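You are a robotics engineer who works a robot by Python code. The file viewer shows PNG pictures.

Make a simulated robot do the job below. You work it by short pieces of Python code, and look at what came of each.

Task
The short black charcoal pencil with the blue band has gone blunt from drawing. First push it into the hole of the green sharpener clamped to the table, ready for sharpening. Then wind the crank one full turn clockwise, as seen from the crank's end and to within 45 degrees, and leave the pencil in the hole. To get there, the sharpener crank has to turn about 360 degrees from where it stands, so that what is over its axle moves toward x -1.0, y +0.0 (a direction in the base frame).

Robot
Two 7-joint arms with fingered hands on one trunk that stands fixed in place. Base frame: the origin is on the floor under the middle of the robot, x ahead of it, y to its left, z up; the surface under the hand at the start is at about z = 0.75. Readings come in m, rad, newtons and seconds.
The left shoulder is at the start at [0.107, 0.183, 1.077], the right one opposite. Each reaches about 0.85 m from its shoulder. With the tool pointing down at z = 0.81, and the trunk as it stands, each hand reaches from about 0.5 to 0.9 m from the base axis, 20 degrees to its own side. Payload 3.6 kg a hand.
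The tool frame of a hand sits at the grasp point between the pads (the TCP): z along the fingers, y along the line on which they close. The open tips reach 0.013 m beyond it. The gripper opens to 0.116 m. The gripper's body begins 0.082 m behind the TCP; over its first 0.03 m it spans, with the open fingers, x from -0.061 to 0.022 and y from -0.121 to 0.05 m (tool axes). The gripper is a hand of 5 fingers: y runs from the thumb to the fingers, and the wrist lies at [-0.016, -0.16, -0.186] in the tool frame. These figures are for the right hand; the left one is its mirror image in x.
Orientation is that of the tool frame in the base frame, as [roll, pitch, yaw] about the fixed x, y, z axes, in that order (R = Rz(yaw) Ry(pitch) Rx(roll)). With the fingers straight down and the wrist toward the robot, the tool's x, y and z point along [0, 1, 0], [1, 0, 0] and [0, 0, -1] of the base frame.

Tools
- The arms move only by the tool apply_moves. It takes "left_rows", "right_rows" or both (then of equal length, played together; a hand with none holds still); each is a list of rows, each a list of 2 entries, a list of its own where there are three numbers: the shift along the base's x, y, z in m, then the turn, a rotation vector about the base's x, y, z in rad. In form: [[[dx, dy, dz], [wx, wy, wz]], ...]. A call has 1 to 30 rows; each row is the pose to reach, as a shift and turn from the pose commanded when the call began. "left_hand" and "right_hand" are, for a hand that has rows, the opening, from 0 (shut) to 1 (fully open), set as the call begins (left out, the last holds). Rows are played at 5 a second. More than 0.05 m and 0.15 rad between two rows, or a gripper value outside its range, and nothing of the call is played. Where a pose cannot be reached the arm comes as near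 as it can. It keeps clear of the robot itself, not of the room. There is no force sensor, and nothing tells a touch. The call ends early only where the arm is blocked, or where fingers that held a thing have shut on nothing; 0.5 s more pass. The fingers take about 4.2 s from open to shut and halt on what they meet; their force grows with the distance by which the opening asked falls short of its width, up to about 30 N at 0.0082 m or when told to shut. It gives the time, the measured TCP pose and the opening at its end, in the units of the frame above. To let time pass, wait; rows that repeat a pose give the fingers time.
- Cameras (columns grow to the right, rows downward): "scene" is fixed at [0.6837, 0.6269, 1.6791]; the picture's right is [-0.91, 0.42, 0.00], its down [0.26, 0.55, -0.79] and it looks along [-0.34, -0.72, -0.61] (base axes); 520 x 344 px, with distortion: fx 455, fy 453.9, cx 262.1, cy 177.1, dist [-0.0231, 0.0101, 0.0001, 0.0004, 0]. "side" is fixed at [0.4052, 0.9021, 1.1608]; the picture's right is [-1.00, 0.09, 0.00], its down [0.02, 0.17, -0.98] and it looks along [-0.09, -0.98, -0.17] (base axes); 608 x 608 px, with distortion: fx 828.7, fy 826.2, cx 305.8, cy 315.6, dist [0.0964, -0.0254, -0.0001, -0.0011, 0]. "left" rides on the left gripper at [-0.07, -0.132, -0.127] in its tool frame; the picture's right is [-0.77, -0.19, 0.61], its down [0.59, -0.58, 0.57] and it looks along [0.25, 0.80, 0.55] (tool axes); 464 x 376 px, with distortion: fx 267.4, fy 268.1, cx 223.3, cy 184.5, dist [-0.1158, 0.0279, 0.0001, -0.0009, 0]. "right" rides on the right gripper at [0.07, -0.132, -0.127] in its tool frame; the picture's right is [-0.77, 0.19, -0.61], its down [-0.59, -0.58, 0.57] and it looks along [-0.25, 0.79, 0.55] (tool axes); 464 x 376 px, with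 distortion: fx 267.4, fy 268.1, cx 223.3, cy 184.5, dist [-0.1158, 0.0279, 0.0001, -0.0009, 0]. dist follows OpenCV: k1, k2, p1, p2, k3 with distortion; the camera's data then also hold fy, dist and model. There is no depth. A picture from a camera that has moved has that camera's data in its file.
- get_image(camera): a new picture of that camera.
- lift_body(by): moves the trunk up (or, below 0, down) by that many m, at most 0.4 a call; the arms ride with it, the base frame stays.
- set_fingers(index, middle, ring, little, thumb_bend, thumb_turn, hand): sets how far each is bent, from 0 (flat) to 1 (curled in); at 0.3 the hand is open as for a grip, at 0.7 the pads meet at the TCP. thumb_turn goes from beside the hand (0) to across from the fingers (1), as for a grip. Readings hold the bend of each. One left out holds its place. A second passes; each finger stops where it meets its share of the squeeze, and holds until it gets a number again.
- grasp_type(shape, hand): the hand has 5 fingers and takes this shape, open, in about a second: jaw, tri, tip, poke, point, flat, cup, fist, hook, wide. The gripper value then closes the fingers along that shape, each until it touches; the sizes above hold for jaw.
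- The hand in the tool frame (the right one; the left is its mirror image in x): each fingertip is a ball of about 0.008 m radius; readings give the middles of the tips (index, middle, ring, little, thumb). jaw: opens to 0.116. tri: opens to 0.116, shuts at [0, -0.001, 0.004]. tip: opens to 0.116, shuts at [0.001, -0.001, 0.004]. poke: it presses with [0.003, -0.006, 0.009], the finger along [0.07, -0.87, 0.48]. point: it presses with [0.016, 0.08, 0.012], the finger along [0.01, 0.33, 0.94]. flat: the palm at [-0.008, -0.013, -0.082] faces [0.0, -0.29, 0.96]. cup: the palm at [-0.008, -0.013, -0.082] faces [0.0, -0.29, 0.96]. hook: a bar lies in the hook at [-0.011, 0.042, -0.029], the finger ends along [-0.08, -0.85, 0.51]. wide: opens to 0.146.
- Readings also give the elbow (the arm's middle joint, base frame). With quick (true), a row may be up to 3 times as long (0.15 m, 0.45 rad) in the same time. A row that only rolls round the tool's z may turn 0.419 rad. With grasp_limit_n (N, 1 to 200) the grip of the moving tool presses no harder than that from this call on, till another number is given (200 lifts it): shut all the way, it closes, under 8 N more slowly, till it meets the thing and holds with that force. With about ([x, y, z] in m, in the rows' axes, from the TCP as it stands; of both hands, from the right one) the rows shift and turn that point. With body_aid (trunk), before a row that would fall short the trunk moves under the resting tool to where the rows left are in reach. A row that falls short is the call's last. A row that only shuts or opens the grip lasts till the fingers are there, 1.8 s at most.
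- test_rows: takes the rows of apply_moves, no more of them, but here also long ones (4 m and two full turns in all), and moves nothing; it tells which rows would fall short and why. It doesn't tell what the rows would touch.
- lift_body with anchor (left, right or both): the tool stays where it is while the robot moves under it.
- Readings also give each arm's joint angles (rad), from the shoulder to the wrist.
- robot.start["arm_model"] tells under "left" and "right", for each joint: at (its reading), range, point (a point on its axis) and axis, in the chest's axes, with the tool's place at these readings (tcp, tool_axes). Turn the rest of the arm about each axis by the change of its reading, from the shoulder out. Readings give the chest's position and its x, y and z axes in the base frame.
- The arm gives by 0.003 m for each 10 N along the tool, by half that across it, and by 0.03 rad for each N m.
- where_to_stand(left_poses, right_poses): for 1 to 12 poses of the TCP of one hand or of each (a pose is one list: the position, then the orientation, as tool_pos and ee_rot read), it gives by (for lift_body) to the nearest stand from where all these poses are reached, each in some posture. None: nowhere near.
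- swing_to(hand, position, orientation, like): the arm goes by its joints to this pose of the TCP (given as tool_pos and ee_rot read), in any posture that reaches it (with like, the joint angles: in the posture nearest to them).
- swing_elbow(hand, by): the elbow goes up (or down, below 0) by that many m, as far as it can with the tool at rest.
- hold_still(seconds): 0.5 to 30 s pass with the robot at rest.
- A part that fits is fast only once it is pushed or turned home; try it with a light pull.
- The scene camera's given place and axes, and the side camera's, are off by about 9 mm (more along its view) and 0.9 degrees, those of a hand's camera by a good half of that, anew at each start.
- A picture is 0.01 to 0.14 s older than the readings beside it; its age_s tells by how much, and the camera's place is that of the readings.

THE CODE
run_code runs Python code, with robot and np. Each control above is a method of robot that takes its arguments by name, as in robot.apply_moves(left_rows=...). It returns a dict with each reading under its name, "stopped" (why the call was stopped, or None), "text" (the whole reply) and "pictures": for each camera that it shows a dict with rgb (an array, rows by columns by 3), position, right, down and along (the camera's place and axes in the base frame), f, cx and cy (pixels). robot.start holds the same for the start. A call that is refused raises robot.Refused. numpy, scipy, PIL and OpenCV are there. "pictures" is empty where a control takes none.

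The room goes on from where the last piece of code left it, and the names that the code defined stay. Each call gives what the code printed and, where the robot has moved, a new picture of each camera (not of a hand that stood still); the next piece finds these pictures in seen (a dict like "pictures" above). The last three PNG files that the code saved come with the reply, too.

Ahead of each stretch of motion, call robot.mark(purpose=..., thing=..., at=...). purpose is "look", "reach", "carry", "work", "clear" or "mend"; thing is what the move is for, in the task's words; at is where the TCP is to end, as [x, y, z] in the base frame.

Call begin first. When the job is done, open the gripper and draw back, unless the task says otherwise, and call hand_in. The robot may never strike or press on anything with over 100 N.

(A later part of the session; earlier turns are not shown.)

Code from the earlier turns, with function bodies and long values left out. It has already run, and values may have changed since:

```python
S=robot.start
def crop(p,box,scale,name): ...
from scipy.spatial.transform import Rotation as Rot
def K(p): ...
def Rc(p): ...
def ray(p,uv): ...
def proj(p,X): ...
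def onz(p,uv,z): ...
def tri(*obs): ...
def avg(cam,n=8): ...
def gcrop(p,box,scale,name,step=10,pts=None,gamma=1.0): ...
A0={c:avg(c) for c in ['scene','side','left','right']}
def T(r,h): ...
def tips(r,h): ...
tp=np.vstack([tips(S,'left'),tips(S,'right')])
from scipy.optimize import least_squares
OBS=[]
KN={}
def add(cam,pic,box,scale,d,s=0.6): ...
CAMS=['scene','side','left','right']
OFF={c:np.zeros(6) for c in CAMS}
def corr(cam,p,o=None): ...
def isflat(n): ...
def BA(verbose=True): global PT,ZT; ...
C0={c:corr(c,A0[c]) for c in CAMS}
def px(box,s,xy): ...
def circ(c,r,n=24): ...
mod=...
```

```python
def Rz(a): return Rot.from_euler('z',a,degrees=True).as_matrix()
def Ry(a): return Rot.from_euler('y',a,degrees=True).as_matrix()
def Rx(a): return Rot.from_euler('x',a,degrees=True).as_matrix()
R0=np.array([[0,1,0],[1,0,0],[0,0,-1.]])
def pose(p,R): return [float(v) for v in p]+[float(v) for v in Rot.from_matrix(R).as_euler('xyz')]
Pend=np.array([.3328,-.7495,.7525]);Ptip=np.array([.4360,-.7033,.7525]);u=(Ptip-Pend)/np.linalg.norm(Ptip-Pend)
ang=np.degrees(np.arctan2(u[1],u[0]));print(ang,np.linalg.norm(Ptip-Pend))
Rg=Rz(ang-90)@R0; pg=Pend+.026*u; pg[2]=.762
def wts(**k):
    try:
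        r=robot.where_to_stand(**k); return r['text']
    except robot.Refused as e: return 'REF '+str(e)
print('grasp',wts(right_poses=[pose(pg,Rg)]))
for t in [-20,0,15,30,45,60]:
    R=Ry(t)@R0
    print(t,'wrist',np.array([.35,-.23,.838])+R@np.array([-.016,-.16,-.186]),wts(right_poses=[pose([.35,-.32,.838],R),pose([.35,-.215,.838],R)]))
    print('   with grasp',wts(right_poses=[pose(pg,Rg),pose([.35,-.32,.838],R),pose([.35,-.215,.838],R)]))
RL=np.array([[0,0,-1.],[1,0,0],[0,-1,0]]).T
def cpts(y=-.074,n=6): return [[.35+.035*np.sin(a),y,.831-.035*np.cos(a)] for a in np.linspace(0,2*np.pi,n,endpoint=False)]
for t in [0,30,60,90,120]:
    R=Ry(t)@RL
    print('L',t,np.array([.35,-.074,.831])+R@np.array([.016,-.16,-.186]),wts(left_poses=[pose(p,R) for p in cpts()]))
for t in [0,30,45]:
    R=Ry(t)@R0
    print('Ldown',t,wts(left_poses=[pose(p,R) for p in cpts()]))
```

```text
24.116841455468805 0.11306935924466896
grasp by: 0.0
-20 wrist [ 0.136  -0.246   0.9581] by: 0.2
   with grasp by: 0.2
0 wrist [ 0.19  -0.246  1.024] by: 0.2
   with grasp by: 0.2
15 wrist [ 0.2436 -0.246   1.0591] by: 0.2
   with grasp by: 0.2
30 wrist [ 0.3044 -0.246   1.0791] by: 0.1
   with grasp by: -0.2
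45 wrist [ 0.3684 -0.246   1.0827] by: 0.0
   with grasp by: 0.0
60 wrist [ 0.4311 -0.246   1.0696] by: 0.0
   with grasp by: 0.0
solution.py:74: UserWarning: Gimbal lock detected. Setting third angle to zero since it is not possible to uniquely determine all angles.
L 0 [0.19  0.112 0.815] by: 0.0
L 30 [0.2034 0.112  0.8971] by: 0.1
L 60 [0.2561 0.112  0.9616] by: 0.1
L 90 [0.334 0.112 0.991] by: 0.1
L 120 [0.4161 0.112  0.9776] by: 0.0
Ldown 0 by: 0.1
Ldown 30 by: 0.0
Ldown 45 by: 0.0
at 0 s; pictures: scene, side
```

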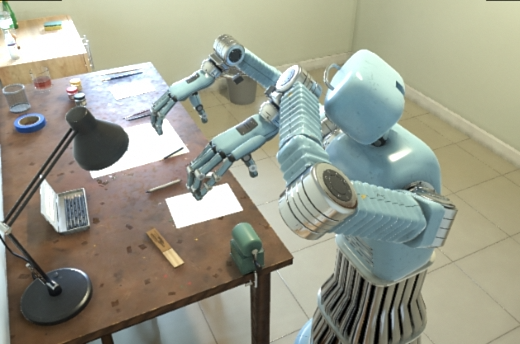

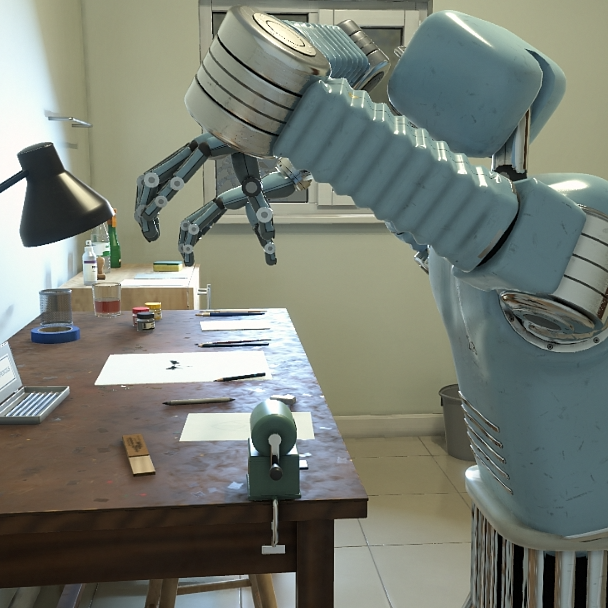

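```python
AM=S['arm_model']
def fk(h,q,chest):
    m=AM[h]; R=np.eye(3);t=np.zeros(3);pts=[]
    for i in range(7):
        a=np.array(m['axis'][i]);a/=np.linalg.norm(a);p=np.array(m['point'][i]);pts.append(R@p+t)
        Ri=Rot.from_rotvec(a*(q[i]-m['at'][i])).as_matrix()
        t=R@(p-Ri@p)+t;R=R@Ri
    cp,cR=chest
    return cp+cR@(R@np.array(m['tcp'])+t),cR@R@np.array(m['tool_axes']).T,cp+np.array(pts)@cR.T
def chest(r): return np.array(r['chest position']),np.array(r['chest axes']).T
print(fk('right',S['right_joint angles'],chest(S))[:2])
def ik(h,p,R,ch,q0=None,w=0.02):
    rg=np.array(AM[h]['range']);mid=rg.mean(1);hw=(rg[:,1]-rg[:,0])/2
    q0=np.clip(np.array(AM['right']['at']) if q0 is None else q0,rg[:,0]+1e-3,rg[:,1]-1e-3)
    def f(q):
        a,b,_=fk(h,q,ch); return np.r_[(a-p)*10,Rot.from_matrix(b@R.T).as_rotvec()*3,w*((q-mid)/hw)**3]
    s=least_squares(f,q0,bounds=(rg[:,0],rg[:,1]),max_nfev=80)
    a,b,pts=fk(h,s.x,ch)
    return s.x,np.linalg.norm(a-p),np.min(np.minimum(s.x-rg[:,0],rg[:,1]-s.x)),pts[3]
for ch in [(np.array([.03,0,1.255]),Ry(5)),(np.array([0.0,0,1.32]),np.eye(3))]:
    print('chest',ch[0])
    def show(n,h,p,R):
        q,e,m,el=ik(h,np.array(p),R,ch); print(n,q.round(2),round(e,4),'margin',round(m,2),'elbow',el.round(2))
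    show('grasp','right',pg,Rg)
    for t in [0,20]: show('ins%d'%t,'right',[.35,-.22,.838],Ry(t)@R0)
    for t in [30,60,90]: show('L%d'%t,'left',[.35,-.074,.831],Ry(t)@RL)
    show('Ldown','left',[.35,-.074,.831],R0)
```

```text
(array([ 0.3999, -0.4665,  1.0228]), array([[-0.0009,  1.0001, -0.0013],
       [ 1.    ,  0.0009, -0.0011],
       [-0.0011, -0.0013, -1.0001]]))
chest [0.03  0.    1.255]
grasp [ 0.13  0.62  0.67  0.99  0.04 -0.68  0.56] 0.0 margin 0.95 elbow [ 0.09 -0.39  1.01]
ins0 [-0.32  0.85 -0.42  2.38 -0.12 -0.98  0.93] 0.0 margin 0.13 elbow [-0.03 -0.42  1.05]
ins20 [ 0.15  1.15 -0.68  2.36  0.41 -1.25  1.11] 0.0 margin 0.16 elbow [ 0.1  -0.47  1.11]
L30 [-0.2   0.36 -0.67  1.89  0.57 -0.29  1.44] 0.0 margin 0.62 elbow [-0.02  0.28  0.96]
L60 [-0.1   0.31 -0.56  2.03  0.6  -0.93  1.85] 0.0 margin 0.49 elbow [0.02 0.27 0.95]
L90 [ 0.19  0.4  -0.59  1.92  0.94 -1.27  2.27] 0.0 margin 0.59 elbow [0.11 0.3  0.96]
Ldown [ 0.    0.03 -1.01  2.01 -0.74 -1.43  0.91] 0.0 margin 0.43 elbow [0.04 0.18 0.94]
chest [0.   0.   1.32]
grasp [ 0.41  0.71  0.82  0.2  -0.39 -0.21  0.66] 0.0033 margin 0.16 elbow [ 0.16 -0.4   1.13]
ins0 [-0.26  0.81 -0.57  2.11 -0.21 -0.84  1.03] 0.0 margin 0.4 elbow [-0.03 -0.41  1.1 ]
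ins20 [ 0.17  1.04 -0.85  2.09  0.34 -1.09  1.1 ] 0.0 margin 0.42 elbow [ 0.08 -0.45  1.15]
L30 [-0.08  0.38 -0.82  1.56  0.98 -0.05  1.16] 0.0 margin 0.78 elbow [0.01 0.29 1.02]
L60 [-0.06  0.32 -0.64  1.71  0.73 -0.72  1.75] 0.0 margin 0.72 elbow [0.02 0.28 1.02]
L90 [ 0.19  0.37 -0.67  1.6   1.03 -1.09  2.09] 0.0 margin 0.77 elbow [0.11 0.29 1.03]
Ldown [ 0.07  0.1  -1.07  1.76 -0.65 -1.32  1.15] 0.0 margin 0.5 elbow [0.06 0.2  1.01]
at 0 s; pictures: none, as the robot has not moved
```

```python
robot.mark(purpose='reach',thing='short black charcoal pencil with the blue band',at=[float(v) for v in pg])
r=robot.lift_body(by=0.21,anchor='right')
print(r['text'])
r=robot.grasp_type(shape='tri',hand='right')
print(r['text'])
```

```text
t: 3.7
left_tool_pos: [0.4253, -0.0808, 1.3046]
left_ee_rot: [-3.139, -0.003, 1.57]
left_opening: 0.1158
left_shape: jaw
left_bend: [0.3, 0.3, 0.3, 0.3, 0.3, 0.98]
left_fingertips: [[-0.0086, 0.066, 0.0041], [0.01, 0.0661, 0.0042], [0.0281, 0.0655, -0.0001], [0.044, 0.0663, -0.0196], [-0.0001, -0.067, 0.0037]]
left_joint angles: [1.932, 0.559, -0.902, 1.95, 1.222, -2.007, 1.635]
left_elbow: [0.3422, 0.2025, 1.4112]
right_tool_pos: [0.4009, -0.4662, 1.0197]
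right_ee_rot: [-3.141, 0.001, 1.571]
right_opening: 0.1158
right_shape: jaw
right_bend: [0.3, 0.3, 0.3, 0.3, 0.3, 0.98]
right_fingertips: [[0.0094, 0.0665, 0.0049], [-0.0097, 0.0657, 0.0043], [-0.028, 0.0657, -0.0002], [-0.0435, 0.0663, -0.0199], [-0.0001, -0.0674, 0.0037]]
right_joint angles: [-0.398, 1.068, 0.585, 2.04, 1.175, -1.018, 0.07]
right_elbow: [-0.0398, -0.4704, 1.1348]
trunk travel left (down, up): [-0.457, 0.306]
chest position: [0.0164, -0.001, 1.2625]
chest axes: [[0.9988, 0.0, -0.0487], [0.0, 1.0, 0.0004], [0.0487, -0.0004, 0.9988]]
t: 4.6
left_tool_pos: [0.4249, -0.0809, 1.3051]
left_ee_rot: [-3.139, -0.003, 1.57]
left_opening: 0.1158
left_shape: jaw
left_bend: [0.3, 0.3, 0.3, 0.3, 0.3, 0.98]
left_fingertips: [[-0.0086, 0.066, 0.0041], [0.01, 0.0661, 0.0042], [0.0281, 0.0655, -0.0001], [0.044, 0.0663, -0.0196], [-0.0001, -0.067, 0.0037]]
left_joint angles: [1.932, 0.559, -0.902, 1.95, 1.222, -2.007, 1.635]
left_elbow: [0.3422, 0.2025, 1.4112]
right_tool_pos: [0.4003, -0.4656, 1.0218]
right_ee_rot: [-3.141, 0.001, 1.571]
right_opening: 0.1072
right_shape: tri
right_bend: [0.3, 0.3, 0.92, 0.92, 0.36, 0.98]
right_fingertips: [[0.0097, 0.0664, 0.006], [-0.0097, 0.0657, 0.0043], [-0.0271, -0.0255, -0.0463], [-0.0381, -0.0277, -0.0527], [-0.0001, -0.0674, 0.0037]]
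right_joint angles: [-0.398, 1.068, 0.586, 2.042, 1.175, -1.019, 0.072]
right_elbow: [-0.0403, -0.4695, 1.1387]
trunk travel left (down, up): [-0.457, 0.306]
chest position: [0.0162, -0.001, 1.2626]
chest axes: [[0.9988, 0.0, -0.0485], [0.0, 1.0, 0.0004], [0.0485, -0.0004, 0.9988]]
at 5 s; pictures: scene, right, left, side
```

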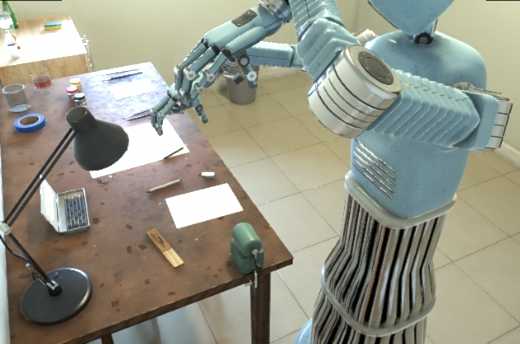

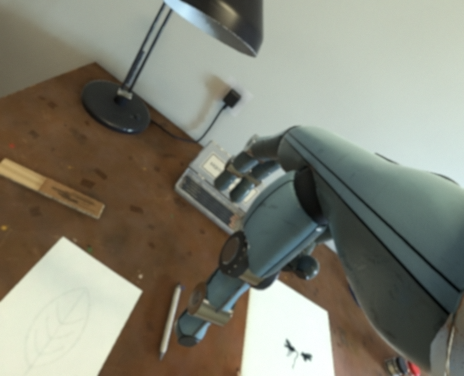

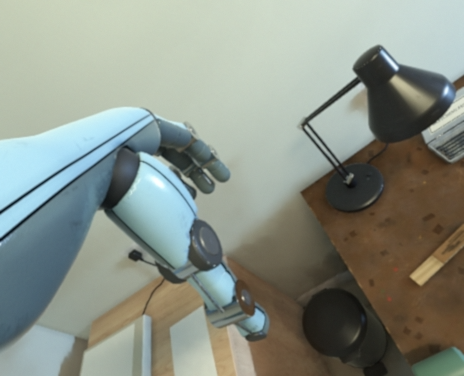

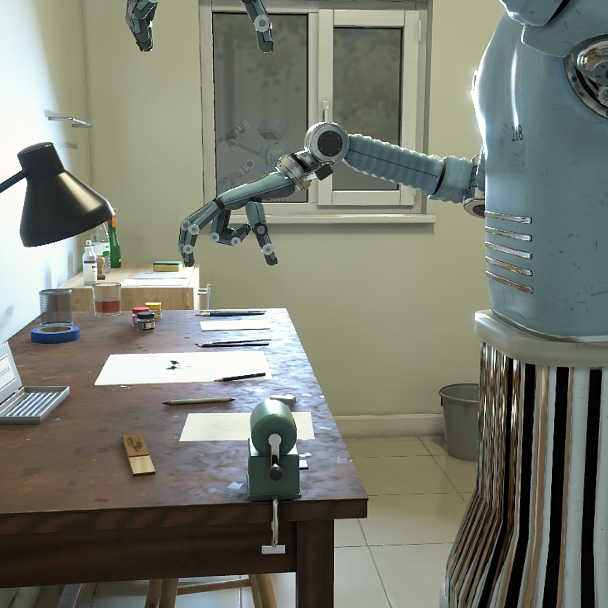

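```python
r1=r; A1={c:avg(c) for c in ['scene','side','left']}
CMD={'right':(np.array([.4008,-.4660,1.0218]),R0.copy()),'left':T(r,'left')}
def brief(r,h):
    print('t',r['t'],'stopped',r['stopped'])
    for k in ['tool_pos','ee_rot','opening','bend','fingertips','joint angles','elbow']: print(' ',k,r[h+'_'+k])
    p,R=T(r,h); print('  err',(p-CMD[h][0]).round(4),Rot.from_matrix(R@CMD[h][1].T).as_rotvec().round(3),'chest',r['chest position'])
def rows_of(h,poses):
    p0,R_=CMD[h]; return [[[float(v) for v in p-p0],[float(v) for v in Rot.from_matrix(R@R_.T).as_rotvec()]] for p,R in poses]
def curve(h,p1,R1,n,ctrl=(),rot_end=1.0,start=None):
    p0,R_=CMD[h] if start is None else start; w=Rot.from_matrix(R1@R_.T).as_rotvec(); cp=[p0]+[np.array(c,float) for c in ctrl]+[np.array(p1,float)]
    out=[]
    for i in range(1,n+1):
        t=i/n; s=.35*t+.65*(3*t*t-2*t**3); q=list(cp)
        while len(q)>1: q=[(1-s)*a+s*b for a,b in zip(q,q[1:])]
        t2=min(1,t/rot_end); s2=.35*t2+.65*(3*t2*t2-2*t2**3)
        out.append((q[0],Rot.from_rotvec(w*s2).as_matrix()@R_))
    return out
def play(h,poses,hand=None,**k):
    a={h+'_rows':rows_of(h,poses)}
    if hand is not None: a[h+'_hand']=hand
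    r=robot.apply_moves(**a,**k); CMD[h]=poses[-1]; brief(r,h); return r
def test(h,poses): 
    t=robot.test_rows(**{h+'_rows':rows_of(h,poses)})['text']; print(t); return t
pre=pg+[0,0,.035]
ps=curve('right',pre,Rg,13,ctrl=[pre+[0,0.02,.10]])
test('right',ps+[(pg,Rg)])
```

```text
every row is in reach
right fingertips at the last pose, as now bent (base frame): [[0.393, -0.794, 0.758], [0.374, -0.803, 0.758], [0.322, -0.725, 0.81], [0.311, -0.727, 0.819], [0.33, -0.678, 0.759]]
at 5 s; pictures: scene, right, side
```

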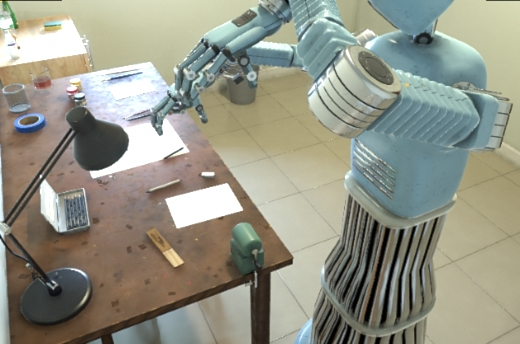

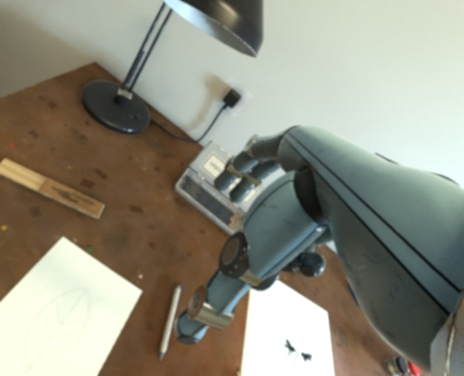

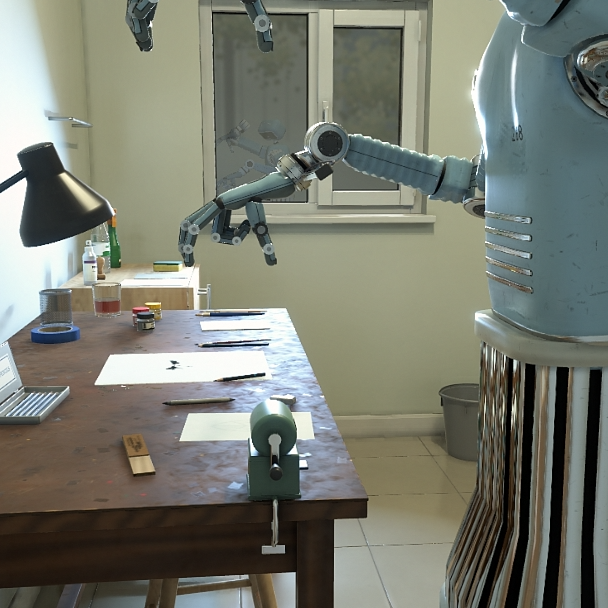

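```python
robot.mark(purpose='reach',thing='short black charcoal pencil with the blue band',at=[float(v) for v in pg])
r2=play('right',ps,hand=0.32)
A2={c:avg(c) for c in ['scene','side','right']}
c=corr('right',A2['right'])
gcrop(c,(0,0,464,376),3,'a.png',step=20,pts=proj(c,np.vstack([Pend,Ptip,tips(r2,'right'),[PT[n] for n in['bp1','bp2','bp3','bp4']]])))
c=corr('side',A2['side'])
gcrop(c,(200,310,300,400),10,'b.png',pts=proj(c,np.vstack([Pend,Ptip,tips(r2,'right')])))
```

```text
t 8.6 stopped None
  tool_pos [0.3581, -0.7392, 0.8004]
  ee_rot [-3.137, 0.001, 0.419]
  opening 0.0386
  bend [0.57, 0.57, 0.95, 0.96, 0.56, 1.0]
  fingertips [[0.0108, 0.0257, 0.0058], [-0.0102, 0.0259, 0.0041], [-0.0253, -0.0258, -0.0508], [-0.0377, -0.0288, -0.0603], [-0.0007, -0.027, 0.0054]]
  joint angles [0.07, 0.695, 0.543, 1.061, 0.094, -0.777, 0.665]
  elbow [0.0718, -0.4023, 1.0326]
  err [ 0.0016 -0.0003  0.0034] [ 0.004  0.003 -0.002] chest [0.0161, -0.001, 1.2626]
at 9 s; pictures: scene, right, side, a.png, b.png
```

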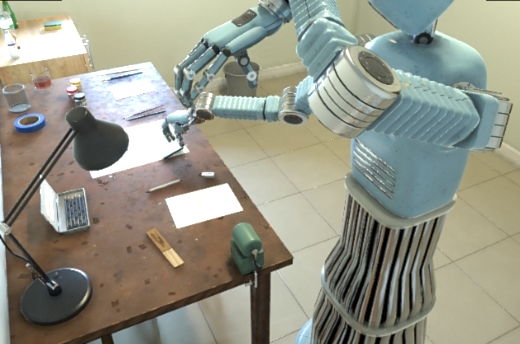

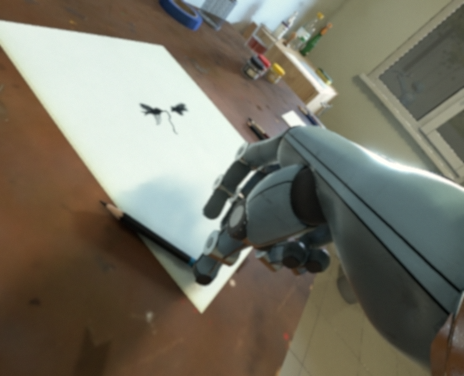

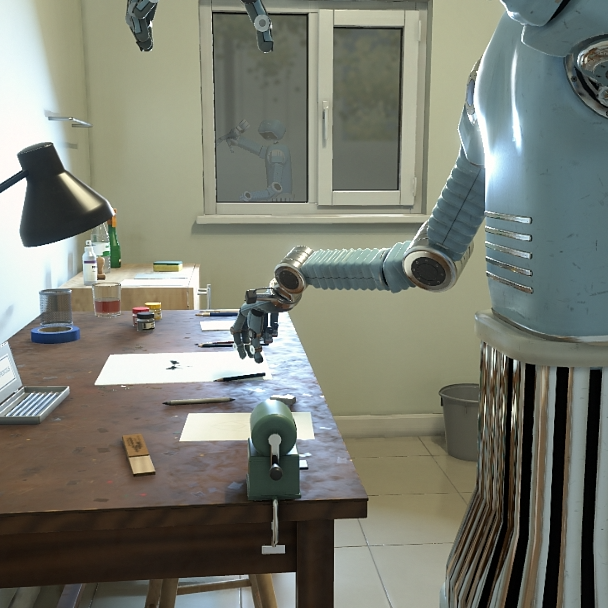

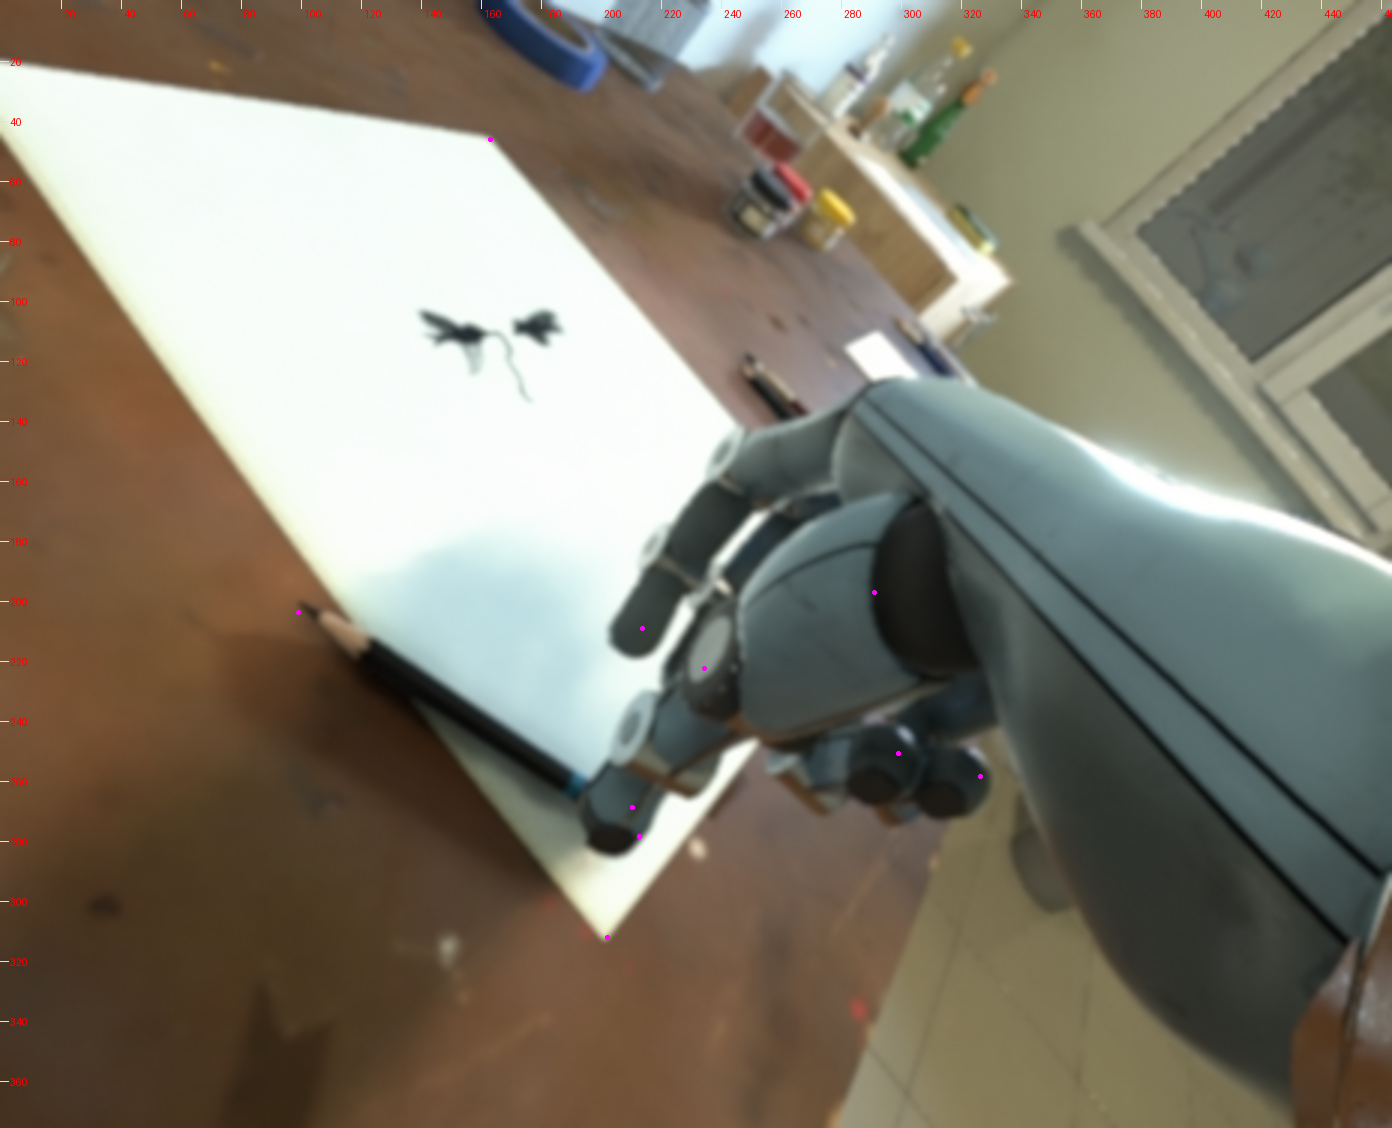

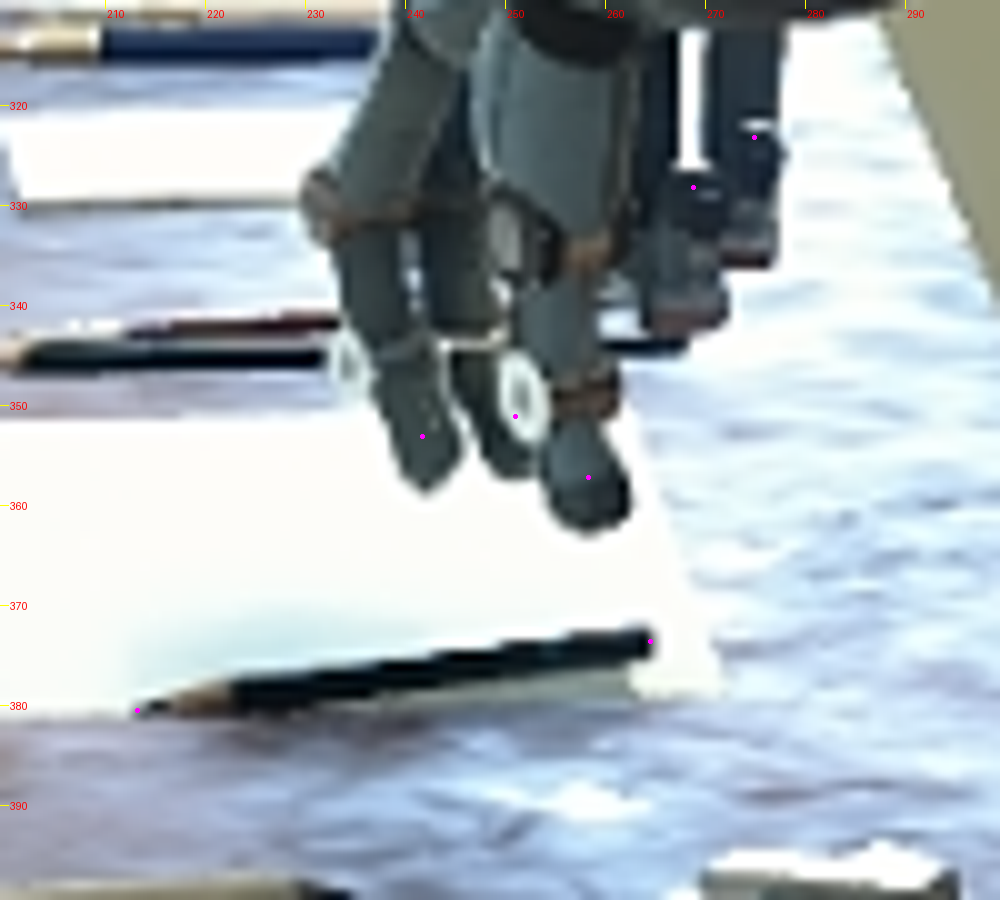

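```python
g=robot.get_image(camera='right'); print(g['text'][:900])
print(A2['right']['position'],r2['pictures'].keys())
for rr,pp in [(S,A0['right']),(r2,A2['right'])]:
    p,R=T(rr,'right'); print(R.T@(pp['position']-p),(Rc(pp)@R).round(4).tolist())
gcrop(A2['right'],(90,185,240,325),8,'a.png',gamma=.6)
gcrop(A2['right'],(125,30,215,145),8,'b.png',gamma=1)
gcrop(A0['right'],(270,300,340,376),8,'c.png',gamma=1)
```

```text
taken
[ 0.3689 -0.5903  0.9286] dict_keys([])
[ 0.0696 -0.131  -0.1276] [[-0.7699, 0.1855, -0.6106], [-0.5882, -0.5772, 0.5664], [-0.2474, 0.7953, 0.5535]]
[ 0.0703 -0.1322 -0.1277] [[-0.7702, 0.1884, -0.6093], [-0.5894, -0.5753, 0.567], [-0.2437, 0.796, 0.5542]]
at 9 s; pictures: a.png, b.png, c.png
```

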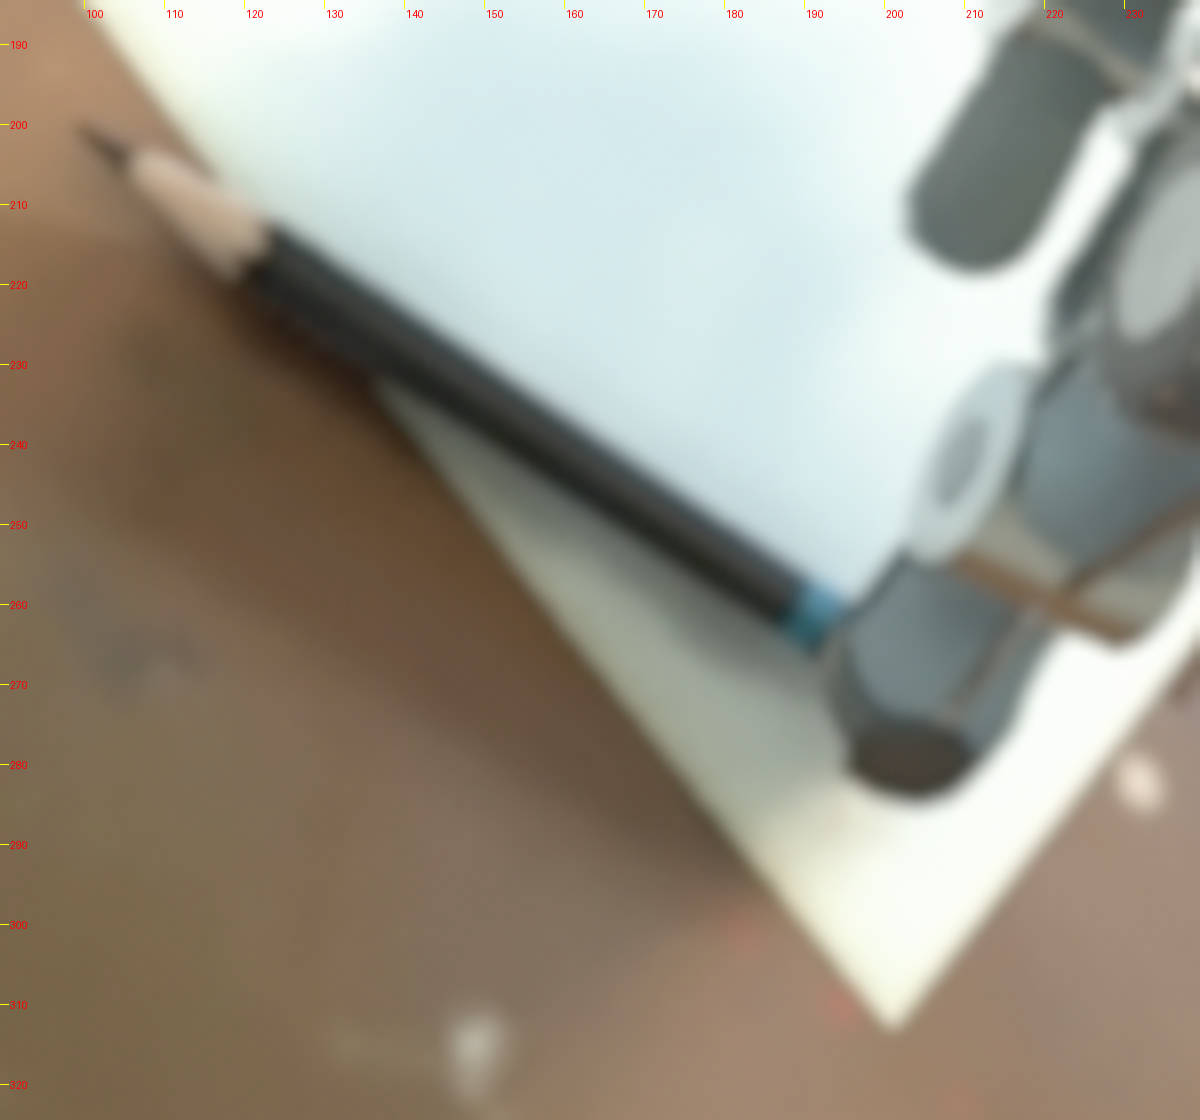

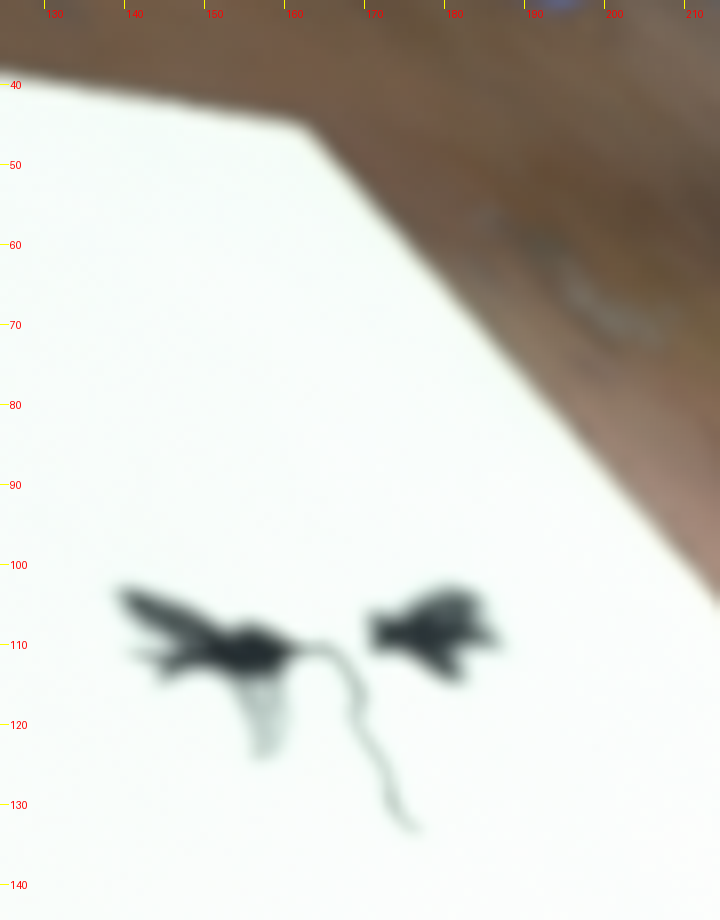

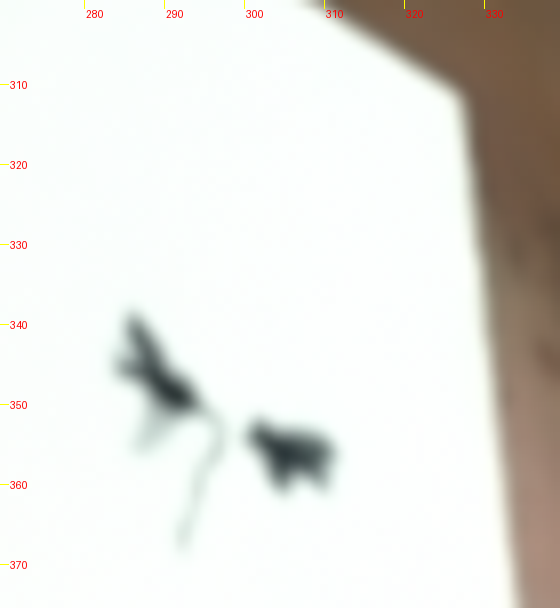

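```python
add('right',A2['right'],(90,185),8,dict(bp2=(893,1034),Ptip=(76,123),Pcone=(254,252),Pband=(812,612)))
add('right',A2['right'],(125,30),8,dict(bp4=(306,123),bp5=(116,590),bp6=(417,830),bp7=(462,682),bp8=(252,650)))
add('right',A0['right'],(270,300),8,dict(bp5=(131,313),bp6=(182,550),bp7=(282,490),bp8=(176,392)))
add('side',A0['side'],(200,355),10,dict(Pcone=(232,247),Pband=(548,204)))
add('side',A2['side'],(200,310),10,dict(RT2=(586,485),RI2=(424,443)),1.0)
t2=tips(r2,'right');KN.update(RT2=t2[4],RI2=t2[0])
OBS[:]=[o for o in OBS if not(o[0]=='scene' and o[2]=='Ptip')]
BA()
c=corr('right',A2['right'])
for z in [ZT+.004]:
    for xy in [(76,123),(254,252),(812,612)]: print(onz(c,px((90,185),8,xy),z))
print(proj(c,t2[[0,4]]))
```

```text
scene rms 0.27 []
right rms 0.14 []
left rms 0.18 []
side rms 0.35 [('LT0', array([ 1.4, -0.1])), ('LL0', array([-1.6,  0.3]))]
right rms 0.12 []
side rms 0.36 []
ZT 0.7490781963450673 0.0013153984548457296
{'scene': array([ 0.0003,  0.0023, -0.0052, -0.0005, -0.0137, -0.0123]), 'side': array([-0.0016, -0.0029,  0.0079, -0.0003, -0.0079, -0.001 ]), 'left': array([0.0016, 0.0019, 0.0026, 0.0082, 0.0021, 0.0017]), 'right': array([ 0.0024,  0.0008, -0.0031, -0.0014, -0.0017,  0.0009])}
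B1 [ 0.3804 -0.109   0.8069] [0.0012 0.0032 0.0019]
B2 [ 0.3199 -0.1067  0.8077] [0.0013 0.0032 0.0019]
Hub [ 0.3507 -0.0966  0.8314] [0.0012 0.0031 0.0018]
Knob [ 0.351  -0.0691  0.797 ] [0.0013 0.0031 0.0019]
Pband [ 0.3556 -0.7424  0.753 ] [0.0012 0.0025 0.0021]
Pcone [ 0.4182 -0.7134  0.7532] [0.0012 0.002  0.0019]
Pend [ 0.3331 -0.7506  0.7529] [0.0016 0.007  0.0028]
Ptip [ 0.4377 -0.7057  0.7529] [0.0012 0.0018 0.0018]
bp1 [ 0.6659 -0.7123  0.7491] [0.0017 0.0039 0.0014]
bp2 [ 0.3193 -0.7205  0.7493] [0.0013 0.0017 0.0014]
bp3 [ 0.3266 -0.9899  0.7491] [0.0018 0.0053 0.0014]
bp4 [ 0.6734 -0.9883  0.7491] [0.0021 0.0031 0.0014]
bp5 [ 0.5371 -0.8278  0.7491] [0.0016 0.0023 0.0014]
bp6 [ 0.4843 -0.8496  0.7491] [0.0015 0.0024 0.0014]
bp7 [ 0.512  -0.8882  0.7491] [0.0016 0.0027 0.0014]
bp8 [ 0.523  -0.8457  0.7491] [0.0016 0.0024 0.0014]
sb1 [ 0.5716 -0.3721  0.7547] [0.0012 0.0014 0.0016]
sb2 [ 0.5433 -0.3778  0.7543] [0.0012 0.0014 0.0016]
sb3 [ 0.5081 -0.2124  0.7529] [0.0012 0.0015 0.0016]
sb4 [ 0.5374 -0.2062  0.7537] [0.0012 0.0013 0.0015]
sp1 [ 0.4767 -0.5006  0.7491] [0.0011 0.0015 0.0014]
sp2 [ 0.4844 -0.353   0.7491] [0.0011 0.0013 0.0014]
sp3 [ 0.2747 -0.3416  0.7491] [0.0014 0.0026 0.0014]
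sp4 [ 0.2662 -0.4892  0.749 ] [0.0014 0.0031 0.0014]
st1 [ 0.5247 -0.5545  0.7527] [0.0012 0.0018 0.0017]
st2 [ 0.3955 -0.5671  0.7523] [0.001  0.0017 0.0017]
tc [ 0.2317 -0.1002  0.749 ] [0.0016 0.0023 0.0014]
[ 0.4378 -0.7056  0.7531]
[ 0.4182 -0.7135  0.7531]
[ 0.3558 -0.7423  0.7531]
[[212.8454 208.4816]
 [209.456  268.3706]]
at 9 s; pictures: none, as the robot has not moved
```

```python
CMD['right']=(np.array([.3578,-.7392,.8004]),CMD['right'][1])
Rg2=Rz(24.5-90)@R0@Ry(2.5)
pg=np.array([.3560,-.7425,.7627])
robot.mark(purpose='reach',thing='short black charcoal pencil with the blue band',at=[float(v) for v in pg])
p0=CMD['right'][0]
ps=curve('right',pg,Rg2,5,ctrl=[pg+[0,0,.010]],rot_end=.7)
r3=play('right',ps,hand=0.22)
A3={c:avg(c) for c in ['side','right']}
c=corr('right',A3['right'])
gcrop(c,(90,140,290,310),6,'a.png',step=20,gamma=.6,pts=proj(c,np.vstack([PT['Pband'],PT['Ptip'],PT['Pcone'],PT['bp2'],tips(r3,'right')])))
c=corr('side',A3['side'])
gcrop(c,(200,330,300,400),10,'b.png',pts=proj(c,np.vstack([tips(r3,'right')])))
print(tips(r3,'right'))
```

```text
t 10.1 stopped None
  tool_pos [0.3556, -0.7417, 0.7625]
  ee_rot [3.138, -0.043, 0.432]
  opening 0.0263
  bend [0.62, 0.62, 0.95, 0.96, 0.6, 1.0]
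  fingertips [[0.0093, 0.0191, 0.0042], [-0.0104, 0.02, 0.0042], [-0.0259, -0.0273, -0.0509], [-0.0377, -0.0288, -0.0603], [0.0, -0.0217, 0.0027]]
  joint angles [0.108, 0.688, 0.538, 0.878, 0.12, -0.592, 0.644]
  elbow [0.0796, -0.4026, 1.0297]
  err [-0.0004  0.0008 -0.0002] [-0.004 -0.001  0.004] chest [0.016, -0.0006, 1.2626]
[[ 0.3722 -0.7551  0.7588]
 [ 0.3547 -0.7642  0.7579]
 [ 0.3186 -0.7285  0.8121]
 [ 0.3069 -0.7322  0.821 ]
 [ 0.3466 -0.722   0.7597]]
at 10 s; pictures: scene, right, side, a.png, b.png
```

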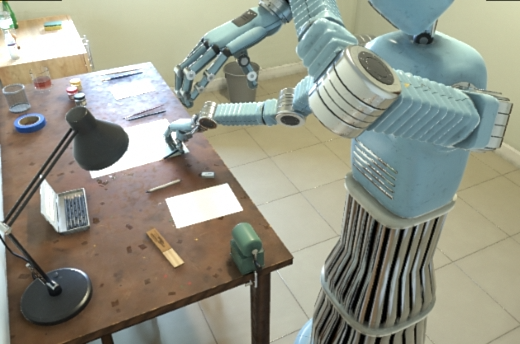

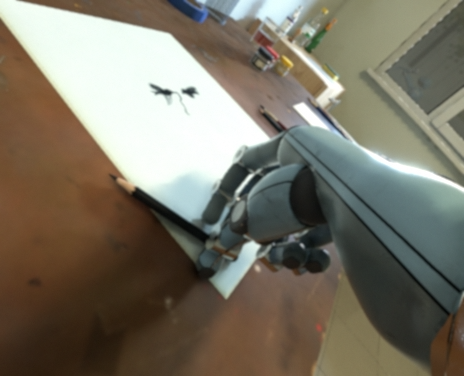

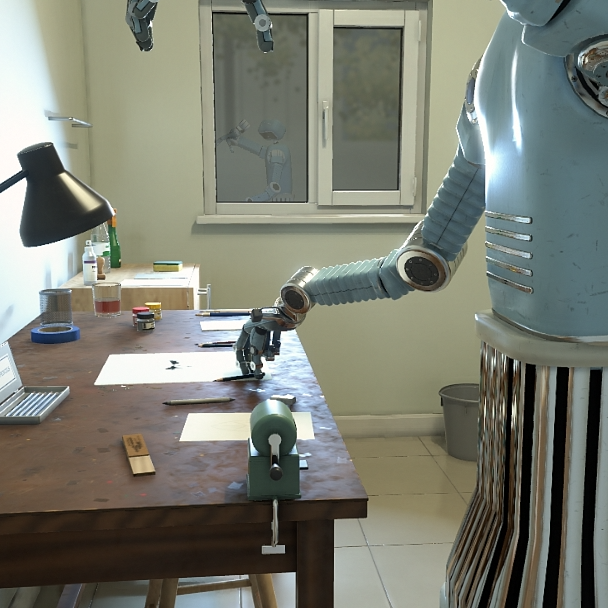

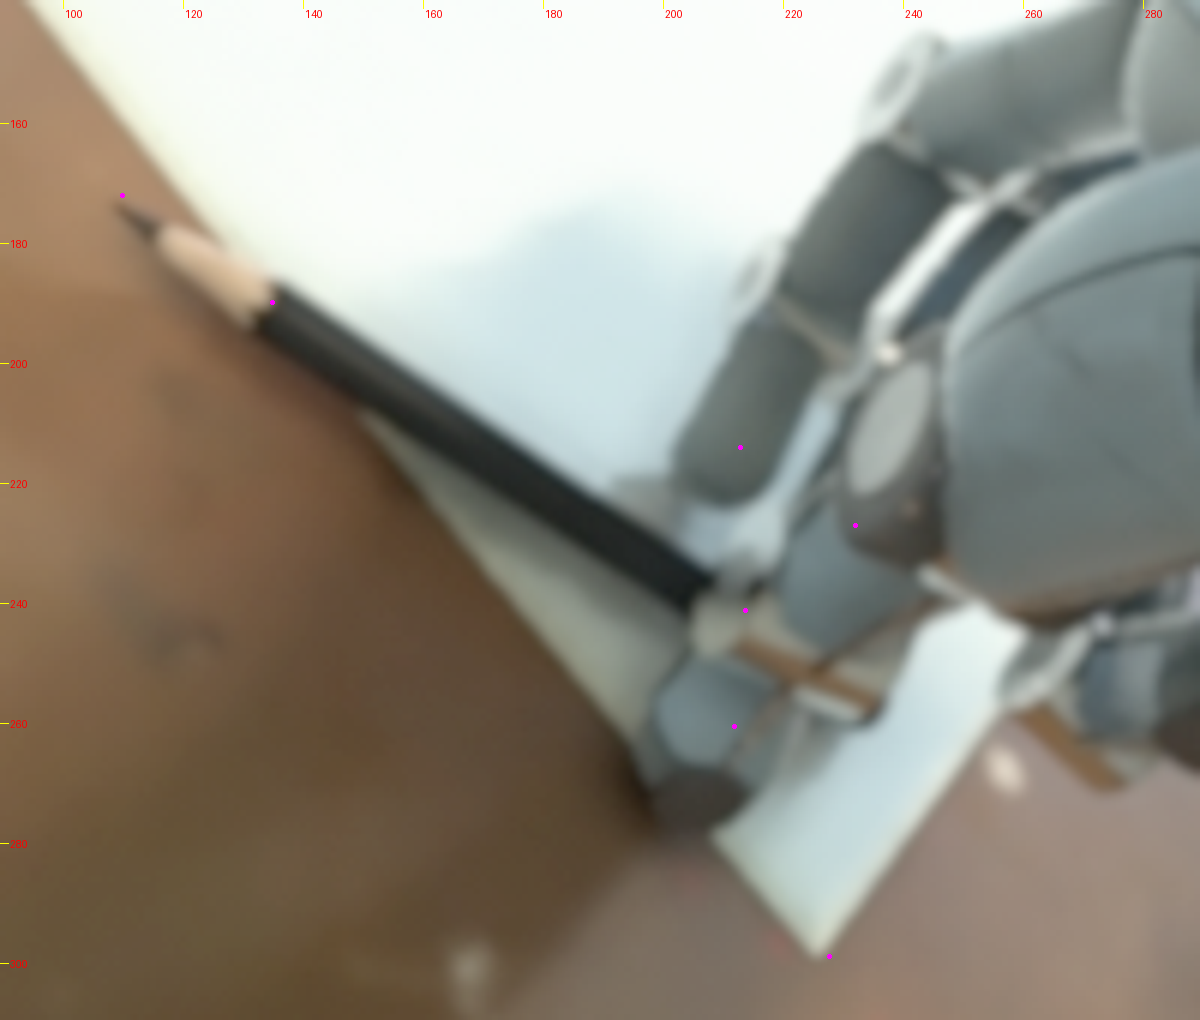

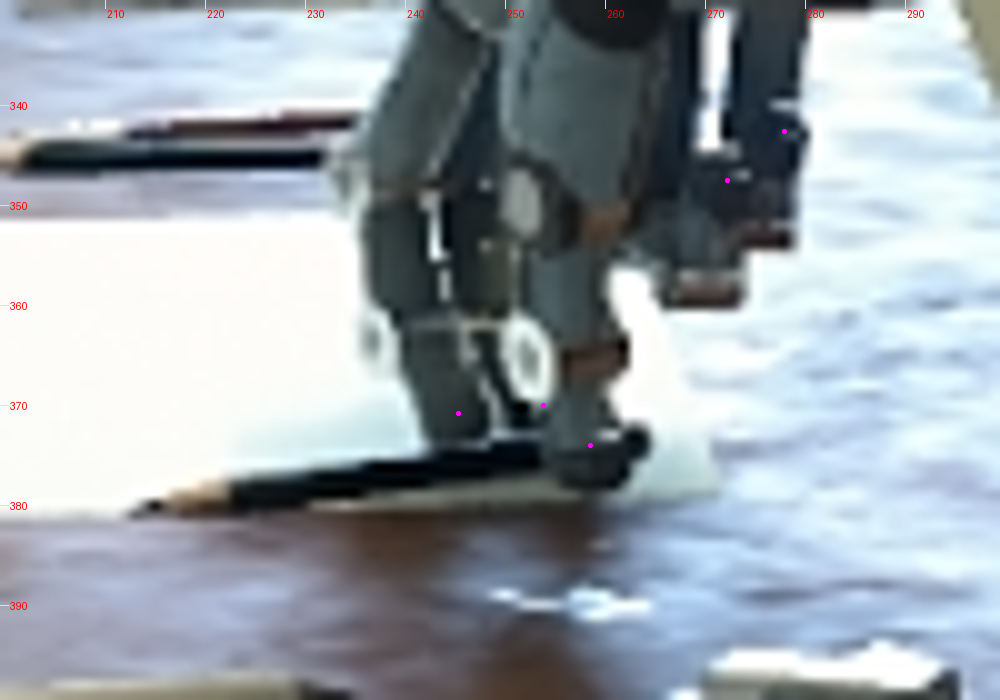

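```python
pg2=CMD['right'][0]+[0,0,-.0022]
robot.mark(purpose='reach',thing='short black charcoal pencil with the blue band',at=[float(v) for v in pg2])
r4=play('right',[(pg2,Rg2)]*5,hand=0.0,grasp_limit_n=16)
A4={c:avg(c) for c in ['side','right']}
c=corr('right',A4['right'])
gcrop(c,(90,140,290,310),6,'a.png',step=20,gamma=.6,pts=proj(c,np.vstack([PT['Pband'],PT['Ptip'],PT['Pcone'],PT['bp2'],tips(r4,'right')])))
c=corr('side',A4['side'])
gcrop(c,(200,330,300,400),10,'b.png',pts=proj(c,np.vstack([tips(r4,'right')])))
print(tips(r4,'right')); print(r4['text'][-400:])
```

```text
t 11.6 stopped None
  tool_pos [0.3555, -0.7421, 0.764]
  ee_rot [3.139, -0.045, 0.431]
  opening 0.0041
  bend [0.71, 0.71, 0.96, 0.97, 0.65, 1.0]
  fingertips [[0.0093, 0.0038, 0.0045], [-0.009, 0.0052, 0.005], [-0.0253, -0.0272, -0.0532], [-0.0378, -0.0297, -0.0621], [0.0003, -0.0134, 0.0039]]
  joint angles [0.11, 0.691, 0.536, 0.871, 0.127, -0.588, 0.641]
  elbow [0.0847, -0.4, 1.0313]
  err [-0.0005  0.0004  0.0035] [-0.002 -0.002  0.003] chest [0.0132, 0.0007, 1.2617]
[[ 0.3657 -0.7416  0.7599]
 [ 0.3497 -0.7505  0.7586]
 [ 0.3189 -0.7288  0.8159]
 [ 0.3062 -0.7319  0.8243]
 [ 0.3503 -0.7297  0.7601]]
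0378, -0.0297, -0.0621], [0.0003, -0.0134, 0.0039]]
right_joint angles: [0.11, 0.691, 0.536, 0.871, 0.127, -0.588, 0.641]
right_elbow: [0.0847, -0.4, 1.0313]
right joints allow a turn about the tool's z of: [0.524, -0.175]
trunk travel left (down, up): [-0.457, 0.306]
chest position: [0.0132, 0.0007, 1.2617]
chest axes: [[0.9988, 0.0001, -0.0482], [-0.0001, 1.0, -0.0004], [0.0482, 0.0004, 0.9988]]
at 12 s; pictures: scene, right, side, a.png, b.png
```

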